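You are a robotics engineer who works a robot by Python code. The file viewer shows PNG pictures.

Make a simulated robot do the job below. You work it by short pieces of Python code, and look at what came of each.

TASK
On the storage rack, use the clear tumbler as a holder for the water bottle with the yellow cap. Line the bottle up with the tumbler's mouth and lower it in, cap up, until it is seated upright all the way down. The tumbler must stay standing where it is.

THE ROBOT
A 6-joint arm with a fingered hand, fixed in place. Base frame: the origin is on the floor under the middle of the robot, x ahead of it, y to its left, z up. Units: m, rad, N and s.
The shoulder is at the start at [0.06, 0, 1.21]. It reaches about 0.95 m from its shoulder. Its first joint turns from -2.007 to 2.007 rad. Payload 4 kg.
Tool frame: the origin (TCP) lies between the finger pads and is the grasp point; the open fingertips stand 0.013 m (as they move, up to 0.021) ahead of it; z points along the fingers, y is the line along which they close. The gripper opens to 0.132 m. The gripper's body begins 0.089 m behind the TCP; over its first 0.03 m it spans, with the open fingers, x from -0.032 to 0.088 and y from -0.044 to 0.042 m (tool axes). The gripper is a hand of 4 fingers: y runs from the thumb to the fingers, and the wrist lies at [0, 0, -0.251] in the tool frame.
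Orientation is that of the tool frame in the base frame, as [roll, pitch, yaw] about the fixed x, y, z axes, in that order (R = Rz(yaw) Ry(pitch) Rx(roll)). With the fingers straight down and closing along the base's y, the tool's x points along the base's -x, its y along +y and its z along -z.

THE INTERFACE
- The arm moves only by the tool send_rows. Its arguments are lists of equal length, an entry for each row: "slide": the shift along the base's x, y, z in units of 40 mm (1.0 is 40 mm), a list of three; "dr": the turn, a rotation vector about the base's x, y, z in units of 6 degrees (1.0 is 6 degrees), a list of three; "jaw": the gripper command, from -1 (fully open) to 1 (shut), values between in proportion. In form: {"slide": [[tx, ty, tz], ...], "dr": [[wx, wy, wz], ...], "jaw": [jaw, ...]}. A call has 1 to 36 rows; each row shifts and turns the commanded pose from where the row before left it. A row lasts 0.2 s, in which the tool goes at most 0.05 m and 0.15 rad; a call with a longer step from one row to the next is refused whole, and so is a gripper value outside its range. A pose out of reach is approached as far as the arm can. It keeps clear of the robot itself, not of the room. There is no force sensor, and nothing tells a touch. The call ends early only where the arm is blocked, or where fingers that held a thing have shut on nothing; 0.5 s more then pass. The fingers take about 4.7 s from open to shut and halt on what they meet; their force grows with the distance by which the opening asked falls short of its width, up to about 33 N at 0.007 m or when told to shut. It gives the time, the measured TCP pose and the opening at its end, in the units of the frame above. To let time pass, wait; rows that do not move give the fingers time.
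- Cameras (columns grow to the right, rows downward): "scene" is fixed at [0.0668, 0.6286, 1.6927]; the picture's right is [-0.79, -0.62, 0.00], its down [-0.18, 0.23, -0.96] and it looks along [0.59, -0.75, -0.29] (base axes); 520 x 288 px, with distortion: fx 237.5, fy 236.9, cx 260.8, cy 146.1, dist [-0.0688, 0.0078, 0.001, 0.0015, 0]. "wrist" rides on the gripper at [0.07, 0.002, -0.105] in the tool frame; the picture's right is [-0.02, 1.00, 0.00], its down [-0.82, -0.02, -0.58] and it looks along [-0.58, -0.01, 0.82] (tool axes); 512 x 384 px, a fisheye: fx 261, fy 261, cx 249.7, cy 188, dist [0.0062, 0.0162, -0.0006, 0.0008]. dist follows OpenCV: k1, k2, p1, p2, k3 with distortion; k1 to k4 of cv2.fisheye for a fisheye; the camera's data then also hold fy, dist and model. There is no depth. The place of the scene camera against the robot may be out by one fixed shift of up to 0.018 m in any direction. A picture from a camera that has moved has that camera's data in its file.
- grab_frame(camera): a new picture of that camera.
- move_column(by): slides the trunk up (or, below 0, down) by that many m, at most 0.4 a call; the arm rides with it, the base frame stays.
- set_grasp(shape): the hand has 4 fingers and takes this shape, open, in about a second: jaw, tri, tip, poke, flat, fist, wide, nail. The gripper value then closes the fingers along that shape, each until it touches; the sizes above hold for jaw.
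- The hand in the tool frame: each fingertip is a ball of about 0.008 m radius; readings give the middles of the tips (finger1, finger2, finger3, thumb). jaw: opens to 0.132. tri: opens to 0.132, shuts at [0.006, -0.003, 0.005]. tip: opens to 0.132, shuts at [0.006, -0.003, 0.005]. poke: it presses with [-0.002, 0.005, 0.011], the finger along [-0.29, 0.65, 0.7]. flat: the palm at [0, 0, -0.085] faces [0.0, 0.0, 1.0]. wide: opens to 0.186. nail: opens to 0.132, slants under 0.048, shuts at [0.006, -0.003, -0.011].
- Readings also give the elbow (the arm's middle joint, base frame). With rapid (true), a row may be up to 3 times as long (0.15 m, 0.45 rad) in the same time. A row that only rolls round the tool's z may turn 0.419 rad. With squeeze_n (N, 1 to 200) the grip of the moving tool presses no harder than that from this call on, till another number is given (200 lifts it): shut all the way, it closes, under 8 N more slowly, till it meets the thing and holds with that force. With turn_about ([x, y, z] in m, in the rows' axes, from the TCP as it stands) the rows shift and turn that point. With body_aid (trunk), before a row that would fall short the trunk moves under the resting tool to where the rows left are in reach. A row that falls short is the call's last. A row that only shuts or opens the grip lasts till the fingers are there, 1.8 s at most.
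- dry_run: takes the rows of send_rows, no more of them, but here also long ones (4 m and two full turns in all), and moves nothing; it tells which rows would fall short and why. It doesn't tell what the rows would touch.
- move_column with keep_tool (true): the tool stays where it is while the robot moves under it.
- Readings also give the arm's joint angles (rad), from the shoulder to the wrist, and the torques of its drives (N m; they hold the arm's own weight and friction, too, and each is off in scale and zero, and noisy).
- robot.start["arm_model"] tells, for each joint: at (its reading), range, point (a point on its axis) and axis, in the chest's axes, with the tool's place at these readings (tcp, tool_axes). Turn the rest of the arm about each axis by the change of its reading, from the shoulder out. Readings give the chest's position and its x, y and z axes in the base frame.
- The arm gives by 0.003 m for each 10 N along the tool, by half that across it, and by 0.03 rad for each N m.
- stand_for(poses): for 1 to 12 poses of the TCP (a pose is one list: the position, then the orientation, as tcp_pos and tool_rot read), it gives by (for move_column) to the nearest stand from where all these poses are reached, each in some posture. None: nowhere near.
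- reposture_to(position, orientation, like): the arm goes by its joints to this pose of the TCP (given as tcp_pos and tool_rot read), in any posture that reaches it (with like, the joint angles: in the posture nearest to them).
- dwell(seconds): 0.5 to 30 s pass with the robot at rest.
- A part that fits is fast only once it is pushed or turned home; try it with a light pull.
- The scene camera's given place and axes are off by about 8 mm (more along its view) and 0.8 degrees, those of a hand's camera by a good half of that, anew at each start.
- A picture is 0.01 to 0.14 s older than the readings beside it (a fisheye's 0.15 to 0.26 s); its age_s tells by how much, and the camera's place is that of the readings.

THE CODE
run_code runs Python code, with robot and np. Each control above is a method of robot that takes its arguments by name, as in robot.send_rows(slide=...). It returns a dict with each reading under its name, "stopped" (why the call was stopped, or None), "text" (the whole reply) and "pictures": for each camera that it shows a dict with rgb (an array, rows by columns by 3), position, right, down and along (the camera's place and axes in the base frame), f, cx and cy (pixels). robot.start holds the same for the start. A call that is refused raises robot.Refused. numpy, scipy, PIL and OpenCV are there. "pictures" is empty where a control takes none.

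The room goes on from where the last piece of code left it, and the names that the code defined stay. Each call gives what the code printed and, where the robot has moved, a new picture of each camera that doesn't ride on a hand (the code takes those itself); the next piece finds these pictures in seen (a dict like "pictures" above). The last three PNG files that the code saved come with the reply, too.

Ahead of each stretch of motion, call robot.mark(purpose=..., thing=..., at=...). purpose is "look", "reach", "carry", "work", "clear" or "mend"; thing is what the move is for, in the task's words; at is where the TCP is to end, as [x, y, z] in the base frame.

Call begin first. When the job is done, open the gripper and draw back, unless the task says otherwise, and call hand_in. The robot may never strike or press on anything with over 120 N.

Request:
begin()

```text
The code runs in /workdir/runs/start0.
clock: 0.0
tcp_pos: [0.4083, -0.003, 1.2191]
tool_rot: [3.14, 0.001, 3.141]
gripper_width: 0.1316
shape: jaw
fingertips: [[0.0182, 0.0746, 0.0053], [-0.0179, 0.0741, 0.0048], [-0.0181, -0.0738, 0.0056], [0.0176, -0.0734, 0.0048]]
joint angles: [0.009, 0.093, 0.0, 2.026, 0.0, 1.023, -1.58]
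joint torques: [1.12, -9.6, -0.33, -6.26, -0.04, -0.17, -0.03]
elbow: [0.1313, -0.0026, 1.5968]
trunk travel left (down, up): [-0.917, 0.073]
chest position: [0.0, 0.0, 1.2102]
chest axes: [[1.0, 0.0004, 0.0], [-0.0004, 1.0, 0.0], [0.0, 0.0, 1.0]]
at 0 s; pictures: scene
```

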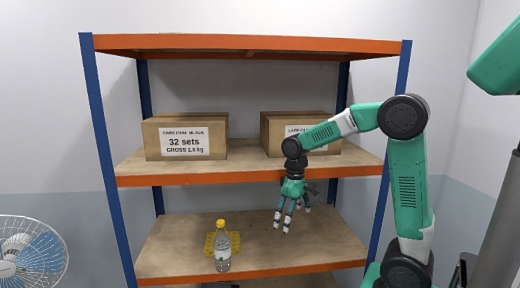

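```python
import numpy as np, cv2
from PIL import Image
print({k:v for k,v in robot.start.items() if k not in ('pictures',)})
s=robot.grab_frame(camera='scene'); w=robot.grab_frame(camera='wrist')
S0=s['pictures']['scene']; W0=w['pictures']['wrist']
print({k:v for k,v in S0.items() if k!='rgb'}); print({k:v for k,v in W0.items() if k!='rgb'})
Image.fromarray(S0['rgb']).resize((1560,864),Image.LANCZOS).save('s.png')
Image.fromarray(W0['rgb']).resize((1280,960),Image.LANCZOS).save('w.png')
```

```text
{'stopped': None, 'text': 'clock: 0.0\ntcp_pos: [0.4083, -0.003, 1.2191]\ntool_rot: [3.14, 0.001, 3.141]\ngripper_width: 0.1316\nshape: jaw\nfingertips: [[0.0182, 0.0746, 0.0053], [-0.0179, 0.0741, 0.0048], [-0.0181, -0.0738, 0.0056], [0.0176, -0.0734, 0.0048]]\njoint angles: [0.009, 0.093, 0.0, 2.026, 0.0, 1.023, -1.58]\njoint torques: [1.12, -9.6, -0.33, -6.26, -0.04, -0.17, -0.03]\nelbow: [0.1313, -0.0026, 1.5968]\ntrunk travel left (down, up): [-0.917, 0.073]\nchest position: [0.0, 0.0, 1.2102]\nchest axes: [[1.0, 0.0004, 0.0], [-0.0004, 1.0, 0.0], [0.0, 0.0, 1.0]]', 'clock': 0.0, 'tcp_pos': [0.4083, -0.003, 1.2191], 'tool_rot': [3.14, 0.001, 3.141], 'gripper_width': 0.1316, 'shape': 'jaw', 'fingertips': [[0.0182, 0.0746, 0.0053], [-0.0179, 0.0741, 0.0048], [-0.0181, -0.0738, 0.0056], [0.0176, -0.0734, 0.0048]], 'joint angles': [0.009, 0.093, 0.0, 2.026, 0.0, 1.023, -1.58], 'joint torques': [1.12, -9.6, -0.33, -6.26, -0.04, -0.17, -0.03], 'elbow': [0.1313, -0.0026, 1.5968], 'trunk travel left (down, up)': [-0.917, 0.073], 'chest position': [0.0, 0.0, 1.2102], 'chest axes': [[1.0, 0.0004, 0.0], [-0.0004, 1.0, 0.0], [0.0, 0.0, 1.0]], 'arm_model': {'at': [0.00855, 0.09268, 0.0, 2.02633, -0.00017, 1.02259, -1.57935], 'range': [[-1.95477, 1.95477], [-0.31416, 2.70526], [0.0,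 0.0], [0.03491, 2.56563], [-2.86234, 2.86234], [-2.00713, 2.00713], [-3.00197, 3.00197]], 'point': [[0.06, 0.0, -0.1], [0.06, 0.0, 0.0], [0.0708, -0.0001, 0.1164], [0.1332, -0.0006, 0.3847], [0.2346, -0.0015, 0.3665], [0.4088, -0.003, 0.2601], [0.4088, -0.003, 0.1901]], 'axis': [[0.0, 0.0, -1.0], [0.0085, 1.0, 0.0], [0.0, 0.0, 0.0], [0.0085, 1.0, 0.0], [0.8534, -0.0072, -0.5212], [0.0084, 1.0, -0.0001], [0.0, -0.0001, -1.0]], 'slides': [False, False, False, False, False, False, False], 'tcp': [0.4088, -0.003, 0.0087], 'tool_axes': [[-1.0, -0.0002, 0.0], [-0.0002, 1.0, -0.0001], [0.0, -0.0001, -1.0]]}}
{'position': array([0.0668, 0.6286, 1.6927]), 'right': array([-0.7873, -0.6166,  0.    ]), 'down': array([-0.1793,  0.2289, -0.9568]), 'along': array([ 0.5899, -0.7533, -0.2908]), 'f': 237.5, 'cx': 260.8, 'cy': 146.1, 'fy': 236.9, 'dist': array([-0.0688,  0.0078,  0.001 ,  0.0015,  0.    ]), 'model': 'radial', 'age_s': 0.107}
{'position': array([ 3.4060e-01, -3.0000e-04,  1.3234e+00]), 'right': array([2.520e-02, 9.997e-01, 2.000e-04]), 'down': array([ 0.8165, -0.0207,  0.5771]), 'along': array([ 0.5769, -0.0143, -0.8167]), 'f': 261.0, 'cx': 249.7, 'cy': 188.0, 'fy': 261.0, 'dist': array([ 0.0062,  0.0162, -0.0006,  0.0008]), 'model': 'fisheye', 'age_s': 0.184}
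at 0 s; pictures: s.png, w.png
```

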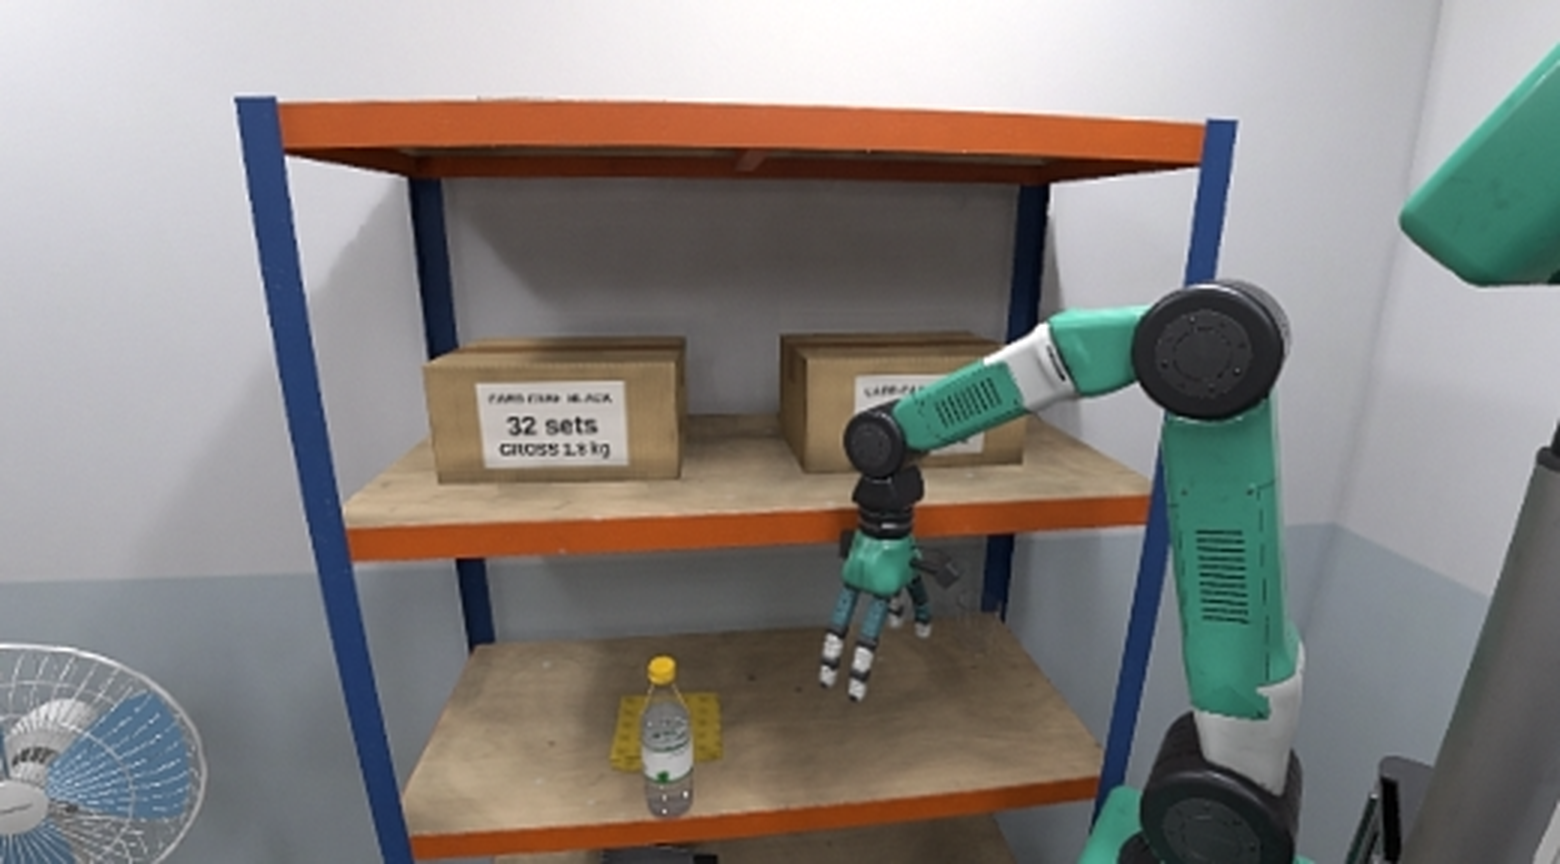

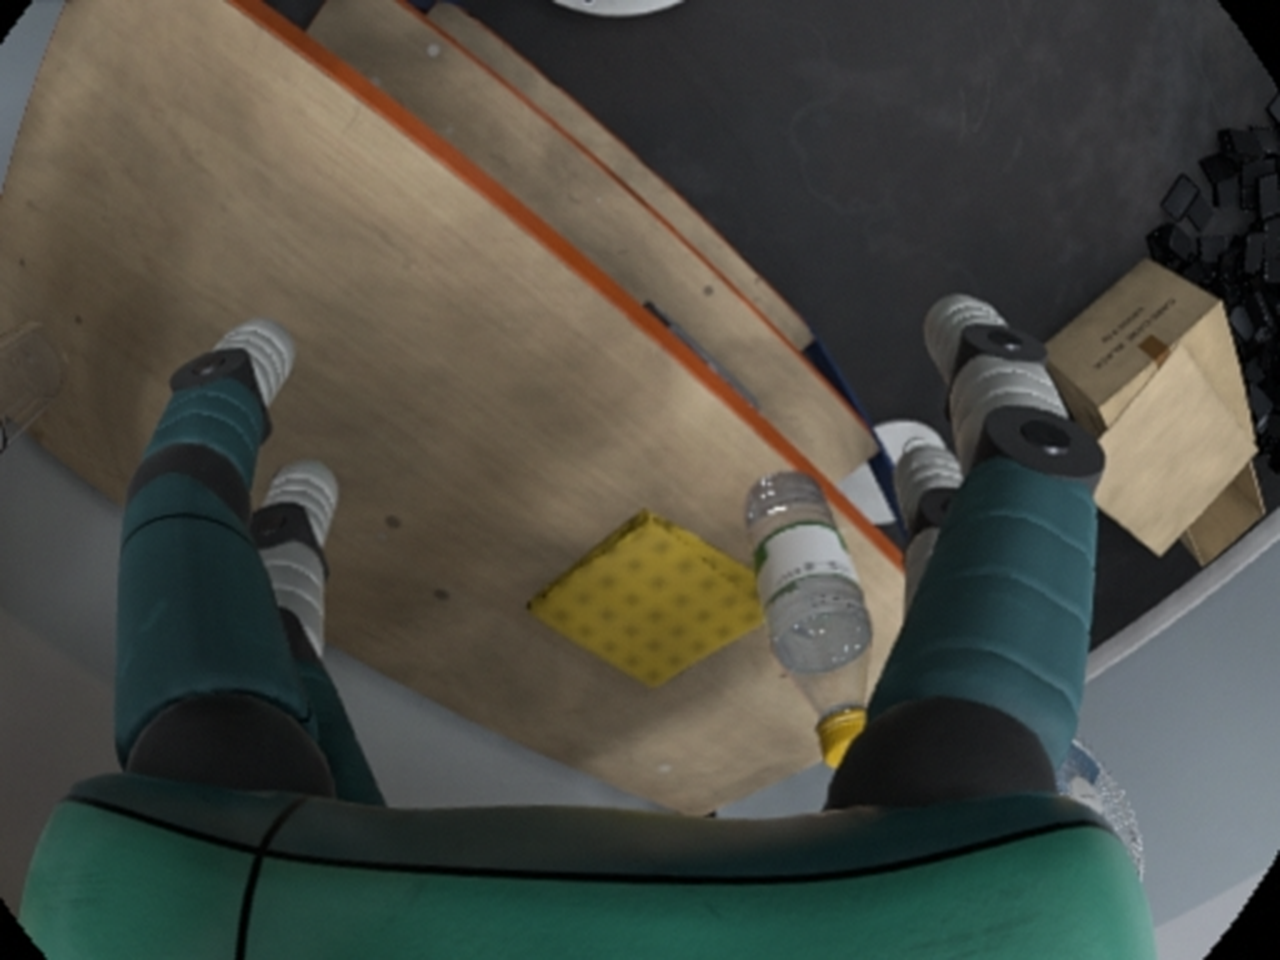

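```python
from scipy.spatial.transform import Rotation as Rot
def KD(c):
    return np.array([[c['f'],0,c['cx']],[0,c['fy'],c['cy']],[0,0,1.]]),np.array(c['dist'],float)
def Rc(c): return np.array([c['right'],c['down'],c['along']]).T
def ray(c,u,v):
    K,D=KD(c); p=np.array([[[u,v]]],float)
    if c['model']=='fisheye':
        x=(u-K[0,2])/K[0,0]; y=(v-K[1,2])/K[1,1]; td=np.hypot(x,y); t=td
        for i in range(30):
            f=t*(1+D[0]*t**2+D[1]*t**4+D[2]*t**6+D[3]*t**8)-td
            t-=f/(1+3*D[0]*t**2+5*D[1]*t**4+7*D[2]*t**6+9*D[3]*t**8)
        d=np.array([np.sin(t)*x/max(td,1e-9),np.sin(t)*y/max(td,1e-9),np.cos(t)])
    else:
        q=cv2.undistortPointsIter(p,K,D,None,None,(3,100,1e-9))[0,0]; d=np.array([q[0],q[1],1])
    d=Rc(c)@d; return d/np.linalg.norm(d)
def proj(c,P):
    P=np.atleast_2d(P).astype(float); K,D=KD(c); Q=(P-c['position'])@Rc(c)
    if c['model']=='fisheye':
        r=np.hypot(Q[:,0],Q[:,1]); t=np.arctan2(r,Q[:,2]); td=t*(1+D[0]*t**2+D[1]*t**4+D[2]*t**6+D[3]*t**8)
        return np.c_[K[0,0]*td*Q[:,0]/r+K[0,2],K[1,1]*td*Q[:,1]/r+K[1,2]]
    return cv2.projectPoints(Q,np.zeros(3),np.zeros(3),K,D)[0][:,0]
def tri(*obs):
    A=np.zeros((3,3));b=np.zeros(3)
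    for c,u,v in obs:
        d=ray(c,u,v);M=np.eye(3)-np.outer(d,d);A+=M;b+=M@c['position']
    P=np.linalg.solve(A,b)
    return P,[float(np.linalg.norm(np.cross(P-c['position'],ray(c,u,v)))) for c,u,v in obs]
def onz(c,u,v,z):
    d=ray(c,u,v);return c['position']+d*(z-c['position'][2])/d[2]
def crop(c,x0,y0,x1,y1,k,name,pts=None,lines=None,gain=None,grid=10):
    im=c['rgb'][y0:y1,x0:x1]
    if gain:
        lo,hi=np.percentile(im,[0.5,99.5]); im=np.clip((im.astype(float)-lo)/(hi-lo)*255,0,255).astype(np.uint8)
    im=np.array(Image.fromarray(im).resize(((x1-x0)*k,(y1-y0)*k),Image.BICUBIC))
    T=lambda p:(int(round((p[0]-x0+.5)*k)),int(round((p[1]-y0+.5)*k)))
    for x in range(-(-x0//grid)*grid,x1,grid):
        X=T((x,0))[0];cv2.line(im,(X,0),(X,8),(255,0,0),1);cv2.putText(im,str(x),(X-12,20),0,.4,(255,0,0),1)
    for y in range(-(-y0//grid)*grid,y1,grid):
        Y=T((0,y))[1];cv2.line(im,(0,Y),(8,Y),(255,0,0),1);cv2.putText(im,str(y),(10,Y+4),0,.4,(255,0,0),1)
    if pts is not None:
        for p in pts: cv2.circle(im,T(p),2,(255,0,255),-1)
    if lines is not None:
        for L in lines:
            for a,b in zip(L[:-1],L[1:]): cv2.line(im,T(a),T(b),(0,255,255),1)
    Image.fromarray(im).save(name)
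np.set_printoptions(precision=4,suppress=True)
crop(S0,295,175,355,235,16,'a.png',gain=1)
crop(S0,190,205,260,285,12,'b.png')
crop(W0,0,110,70,200,12,'c.png',gain=1)
```

```text
at 0 s; pictures: a.png, b.png, c.png
```

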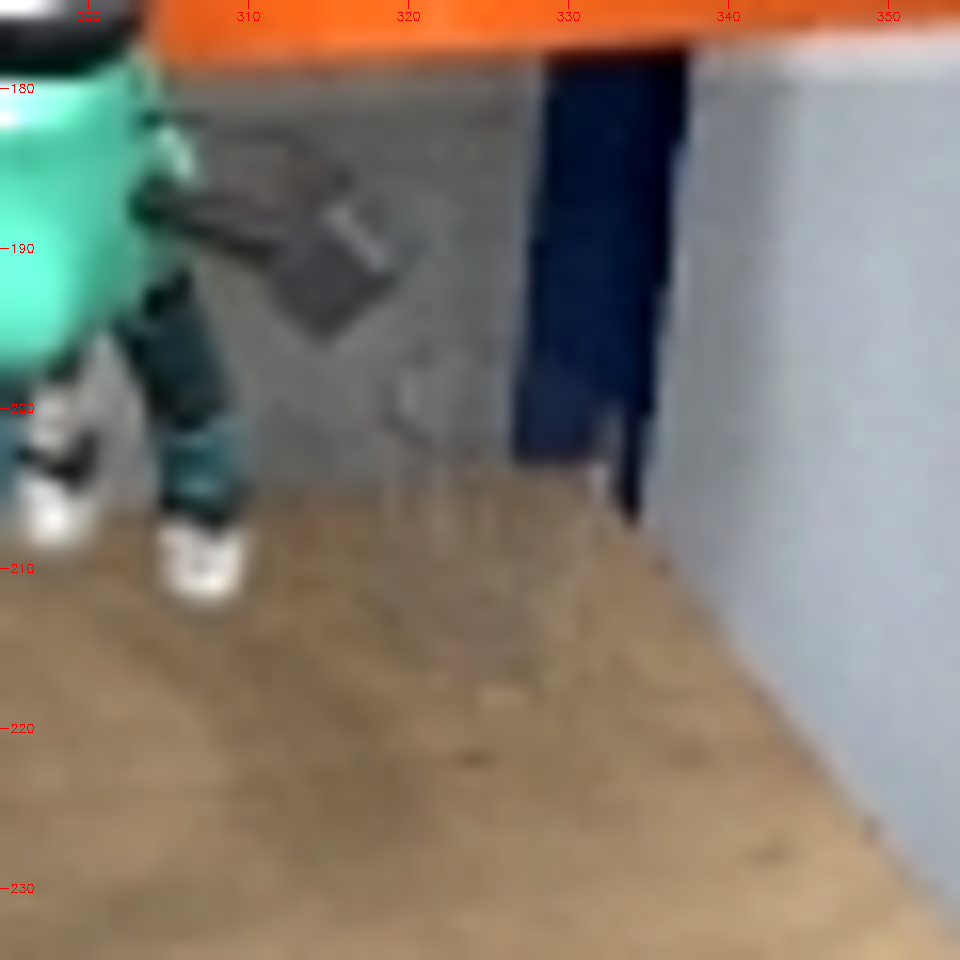

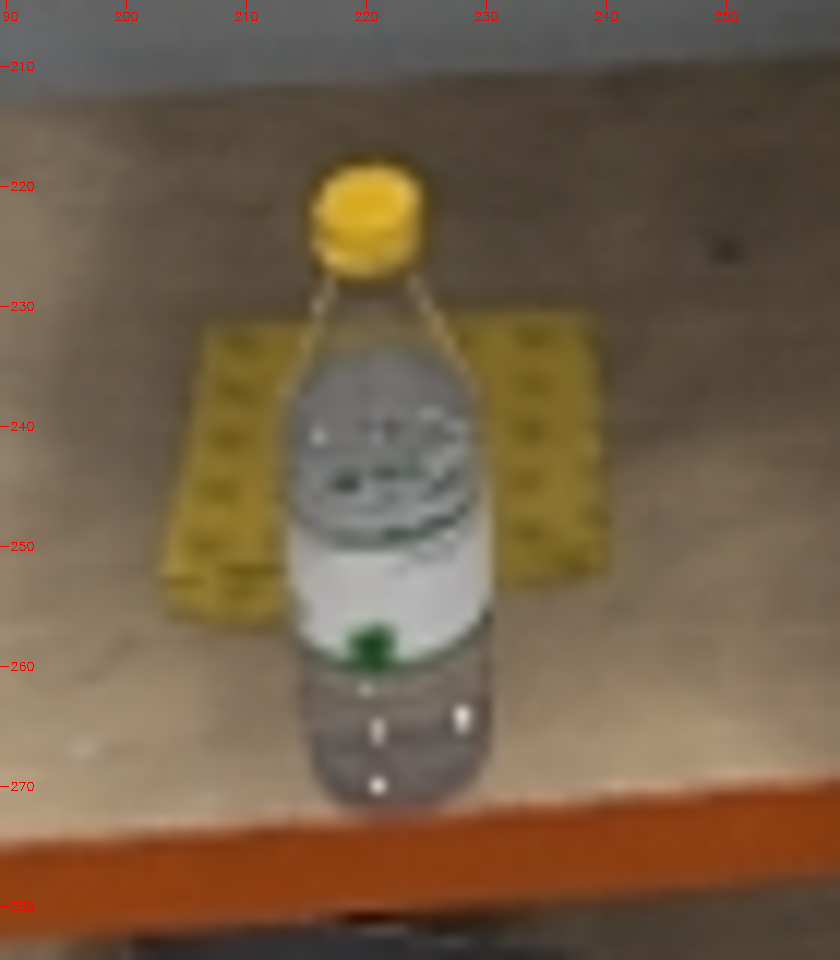

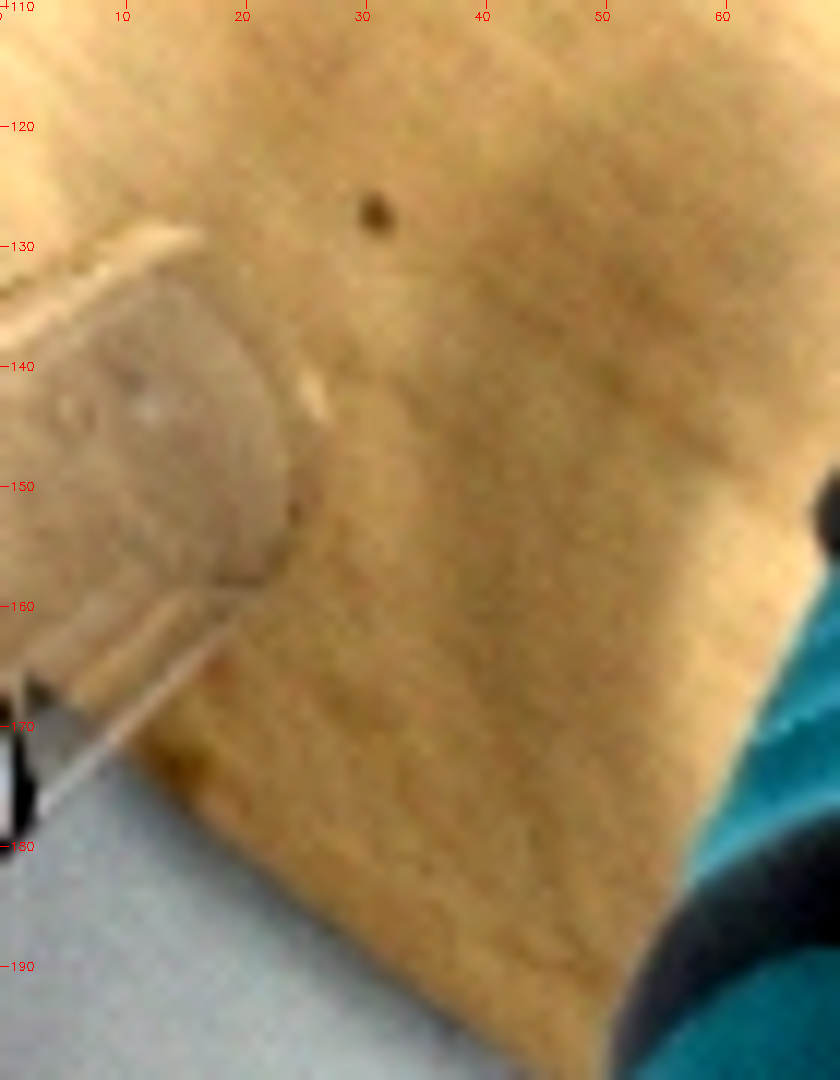

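```python
crop(W0,195,170,375,335,6,'a.png')
crop(S0,120,195,380,288,6,'b.png',gain=1)
crop(W0,0,60,200,260,6,'c.png',gain=1)
```

```text
at 0 s; pictures: a.png, b.png, c.png
```

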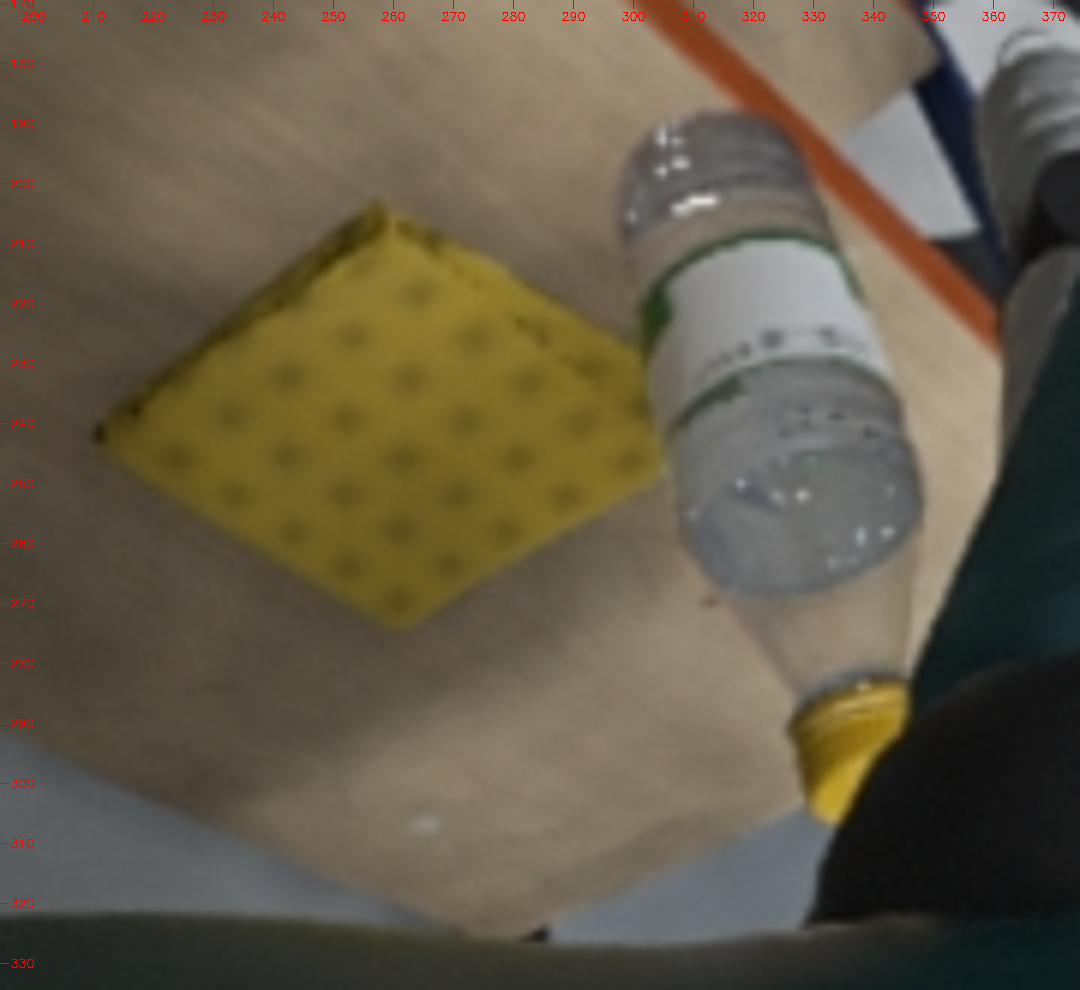

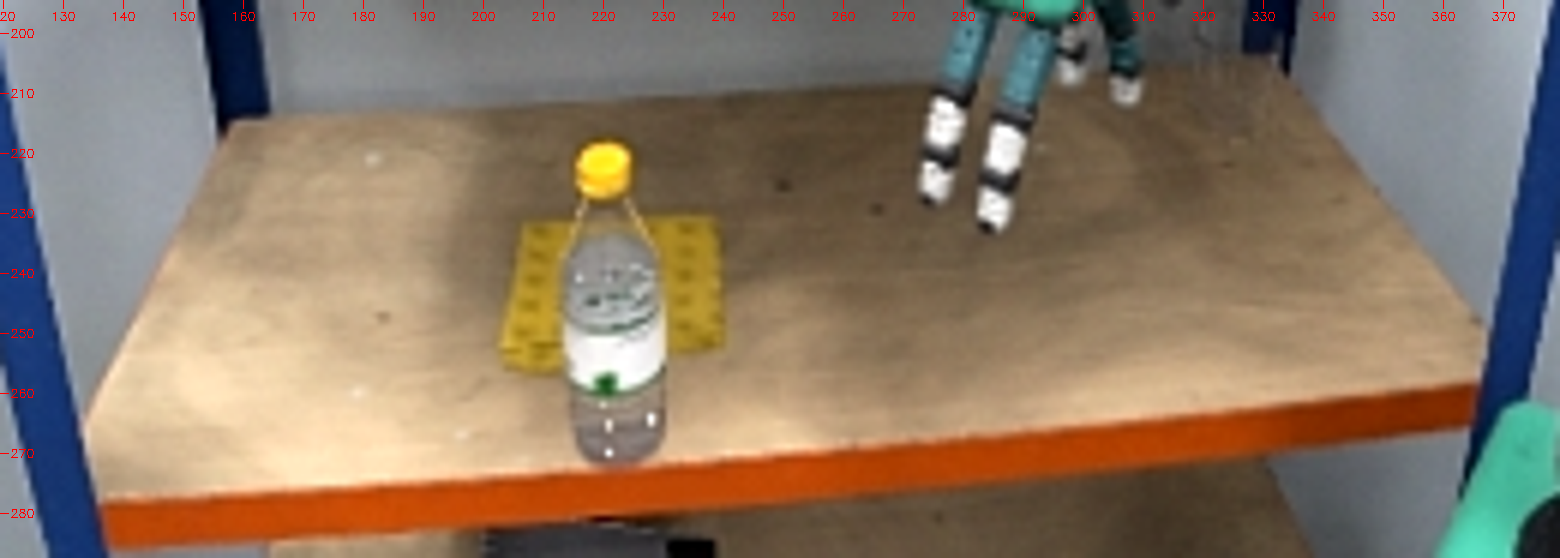

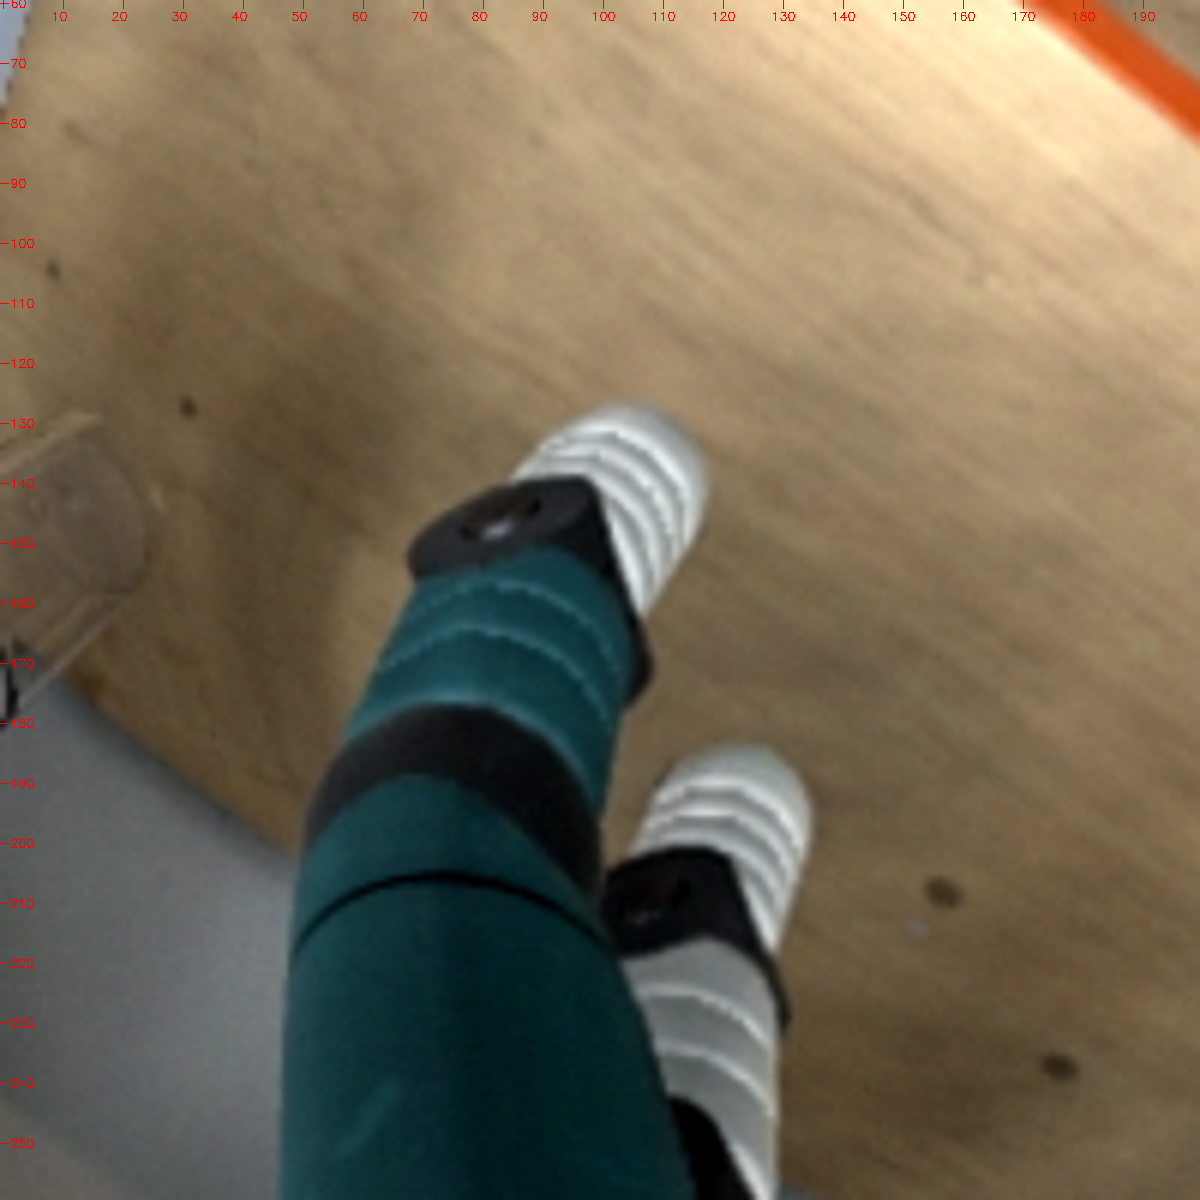

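```python
M={'knot1':((250,225.3),(176,237.3)),'knot2':((265.7,229.2),(156.6,208)),'white':((181.6,220.8),(265.3,306.8)),'knot3':((324,221.9),(30.9,127.3)),
'red':((183.2,247.2),(313,269.5)),'clothFR':((240.3,252.8),(257.6,203)),'clothBR':((238.6,230.5),(210.3,242.3)),'clothBL':((206.6,231.6),(261,274.7)),
'cap':((220.1,221.2),(339,300)),'tumb':((324.5,213),(14.5,146)),'knot4':((337.4,221.6),(8.4,104.5))}
for k,(a,b) in M.items(): print(k,*tri((S0,*a),(W0,*b)))
st=robot.start
R0=Rot.from_euler('xyz',st['tool_rot']).as_matrix();P0=np.array(st['tcp_pos'])
tips=np.array(st['fingertips'])@R0.T+P0
print(proj(S0,tips),proj(W0,tips))
crop(S0,260,160,340,240,12,'a.png',pts=proj(S0,np.vstack([tips,W0['position']])))
crop(W0,0,0,512,384,2,'b.png',pts=proj(W0,tips),grid=50)
```

```text
knot1 [ 0.7715 -0.1832  0.9183] [0.007476699576341242, 0.007476699576341374]
knot2 [ 0.6823 -0.2063  0.9208] [0.008458033352388119, 0.008458033352388273]
white [1.0856 0.028  0.9237] [0.006905267888023275, 0.006905267888023236]
knot3 [ 0.4462 -0.3845  0.9778] [0.005288799783510083, 0.005288799783510148]
red [0.8936 0.1491 0.9269] [0.008331583204250124, 0.008331583204250152]
clothFR [0.6646 0.0072 0.9281] [0.006893330428317095, 0.006893330428316958]
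clothBR [ 0.7764 -0.101   0.9298] [0.008482287887756845, 0.008482287887756835]
clothBL [0.8896 0.0132 0.9376] [0.007179601541724497, 0.007179601541724304]
cap [0.6643 0.1148 1.151 ] [0.006702166273790728, 0.006702166273790448]
tumb [ 0.4648 -0.4208  1.0037] [0.0025890430750858226, 0.0025890430750858625]
knot4 [ 0.3925 -0.4202  0.9824] [0.0032789786934990075, 0.0032789786934990296]
[[288.7601 231.5458]
 [279.4187 227.0966]
 [301.4566 208.1973]
 [310.0549 211.2517]] [[394.5439 140.0179]
 [378.1949 197.7378]
 [122.4181 201.9158]
 [103.9005 147.8781]]
at 0 s; pictures: a.png, b.png
```

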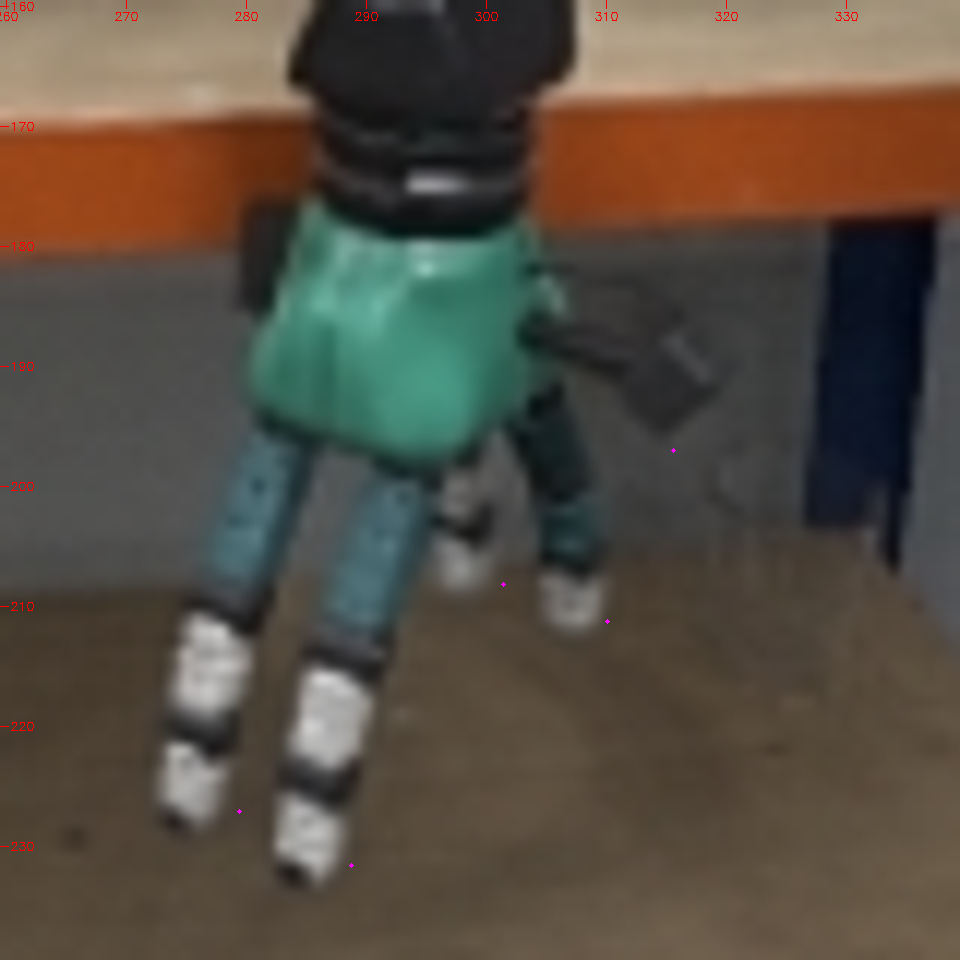

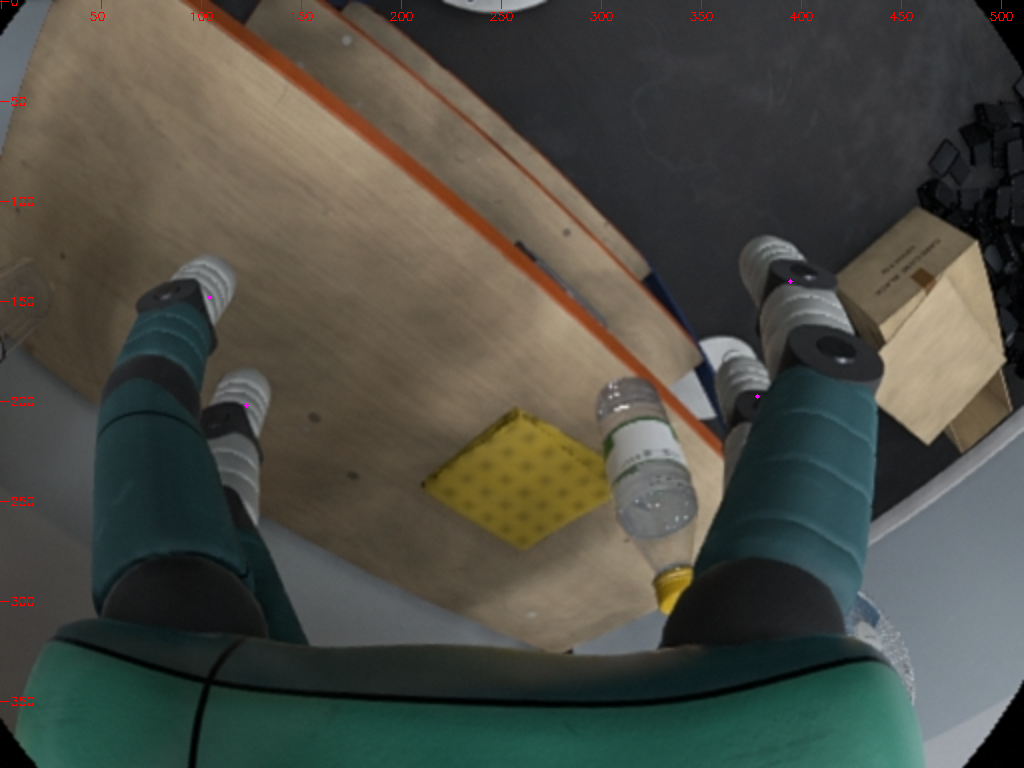

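```python
from scipy.optimize import least_squares
def pose(r): return np.array(r['tcp_pos']),Rot.from_euler('xyz',r['tool_rot']).as_matrix()
def corr(c,x):
    # x: 3 shift, 3 rot in the camera's own axes
    d=dict(c);R=Rc(c);d['position']=c['position']+R@x[:3];R2=R@Rot.from_rotvec(x[3:6]).as_matrix()
    d['right'],d['down'],d['along']=R2.T;return d
flat=['knot1','knot2','white','knot3','red','knot4']; other=['clothFR','clothBR','clothBL']
tipS=np.array([(285.2,230),(275.8,225.3),(297.9,206.7),(307.2,210)])
def res(x):
    S=corr(S0,x[:6]);W=corr(W0,x[6:12]);z=x[12];r=[x[:3]/.01,x[3:6]/.009,x[6:9]/.003,x[9:12]/.005]
    i=13
    for k in flat+other:
        if k in flat: P=np.r_[x[i:i+2],z];i+=2;sg=.4
        else: P=x[i:i+3];i+=3;sg=.8
        r+= [(proj(S,P)[0]-M[k][0])/sg,(proj(W,P)[0]-M[k][1])/sg]
    r.append((proj(S,tips)-tipS).ravel()/.7)
    return np.concatenate(r)
x0=np.r_[np.zeros(12),.93,np.concatenate([tri((S0,*M[k][0]),(W0,*M[k][1]))[0][:2 if k in flat else 3] for k in flat+other])]
o=least_squares(res,x0);x=o.x;print(o.cost,x[:13],x[13:]);print(np.sqrt(np.diag(np.linalg.inv(o.jac.T@o.jac)))[:13]); print(o.fun)
xs,xw,zs=x[:6],x[6:12],x[12]
S=corr(S0,xs);W=corr(W0,xw)
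for k in ['cap','tumb']: print(k,*tri((S,*M[k][0]),(W,*M[k][1])))
print('tumb',onz(S,324.5,213.5,zs+.005),onz(W,14.5,146,zs+.005))
for n,p in dict(BL=(158,214.5),BR=(331,203.5),FL=(136,277.5),FR=(366,258),R2=(366,249),L2=(133.5,265)).items(): print(n,onz(S,*p,zs))
for p in [(92,0),(200,85),(300,170),(361,229)]: print(onz(W,*p,zs))
crop(S0,95,125,400,200,5,'a.png',grid=20)
```

```text
1.9817404707909134 [ 0.0068  0.0029 -0.     -0.0036  0.0039 -0.0064 -0.0001  0.0012 -0.0002
 -0.0014 -0.0003  0.0006  0.9316] [ 0.7497 -0.1749  0.6649 -0.199   1.0614  0.0283  0.4583 -0.4436  0.8774
  0.1464  0.4003 -0.4894  0.6534  0.0067  0.9335  0.7572 -0.0969  0.9392
  0.8703  0.0136  0.9453]
[0.0048 0.0057 0.0084 0.0054 0.0052 0.0044 0.0028 0.0024 0.0027 0.004
 0.0041 0.0043 0.006 ]
[ 0.6807  0.2884 -0.0046 -0.395   0.4302 -0.7124 -0.0366  0.3861 -0.0737
 -0.2889 -0.0613  0.1247  0.0635 -0.0701  0.0334  0.0033  0.2742  0.3542
 -0.0028  0.1868 -0.115  -0.3232  0.0201 -0.2275 -0.3125 -0.328  -0.0188
 -0.1644  0.1522  0.471  -0.0512  0.2668  0.1409  0.1409  0.0127  0.0724
 -0.3275 -0.4171 -0.0017 -0.2367  0.1728  0.3606 -0.0261  0.1789 -0.0275
 -0.0819  0.008  -0.0439 -0.0917 -0.1965  0.1324  0.1323  0.5477  0.0904
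 -0.5646 -0.2224]
cap [0.6517 0.112  1.1534] [0.0008042983899325947, 0.0008042983899324376]
tumb [ 0.4942 -0.5306  0.9264] [0.0019422854072563222, 0.0019422854072561183]
tumb [ 0.4857 -0.5131  0.9366] [ 0.4911 -0.5146  0.9366]
BL [1.214  0.0797 0.9316]
BR [ 0.5022 -0.6485  0.9316]
FL [0.8736 0.3703 0.9316]
FR [ 0.1993 -0.304   0.9316]
R2 [ 0.2154 -0.3626  0.9316]
L2 [0.9456 0.3462 0.9316]
[ 0.2653 -0.2367  0.9316]
[ 0.4264 -0.0778  0.9316]
[0.5826 0.0831 0.9316]
[0.739  0.2395 0.9316]
at 0 s; pictures: a.png
```

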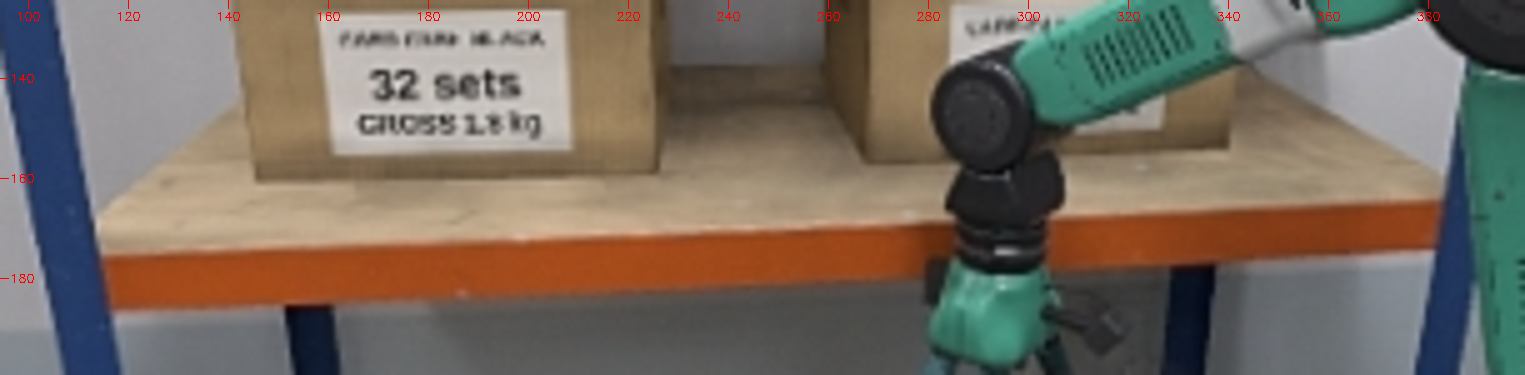

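```python
U=np.array([1,1,0])/2**.5;N=np.array([1,-1,0])/2**.5;Z=np.array([0,0,1.])
def rk(P): return np.array([P@U,P@N,P[2]])
def bs(u,n,z): return u*U+n*N+z*Z
def onn(c,a,b,n):
    d=ray(c,a,b);return c['position']+d*(n-c['position']@N)/(d@N)
for p in [(115,175.5),(116.5,186.3),(250,170.8),(250,181.3),(382,164.5),(381,173.5),(93,34),(95,49),(389,164),(374,258)]: print(p,rk(onn(S,*p,.355)))
def circ(C,r,n=48):
    t=np.linspace(0,2*np.pi,n+1);return np.array(C)+np.c_[r*np.cos(t),r*np.sin(t),0*t]
B=np.array([.6517,.112,0])
prof=[(0,.028),(.02,.031),(.065,.031),(.112,.031),(.15,.031),(.202,.015),(.222,.015)]
crop(S0,190,205,260,285,12,'a.png',lines=[proj(S,circ(B+Z*(zs+h),r)) for h,r in prof])
crop(W0,280,175,375,320,7,'b.png',lines=[proj(W,circ(B+Z*(zs+h),r)) for h,r in prof])
T=np.array([.488,-.514,0])
crop(S0,295,175,355,235,16,'c.png',gain=1,lines=[proj(S,circ(T+Z*(zs+h),r)) for h,r in [(0,.036),(.1,.041)]])
```

```text
(115, 175.5) [0.876  0.355  1.3692]
(116.5, 186.3) [0.878  0.355  1.3297]
(250, 170.8) [0.4271 0.355  1.368 ]
(250, 181.3) [0.4273 0.355  1.3282]
(382, 164.5) [-0.0675  0.355   1.37  ]
(381, 173.5) [-0.0698  0.355   1.3332]
(93, 34) [0.8717 0.355  1.8038]
(95, 49) [0.872  0.355  1.7632]
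(389, 164) [-0.0967  0.355   1.3707]
(374, 258) [-0.1125  0.355   0.9271]
at 0 s; pictures: a.png, b.png, c.png
```

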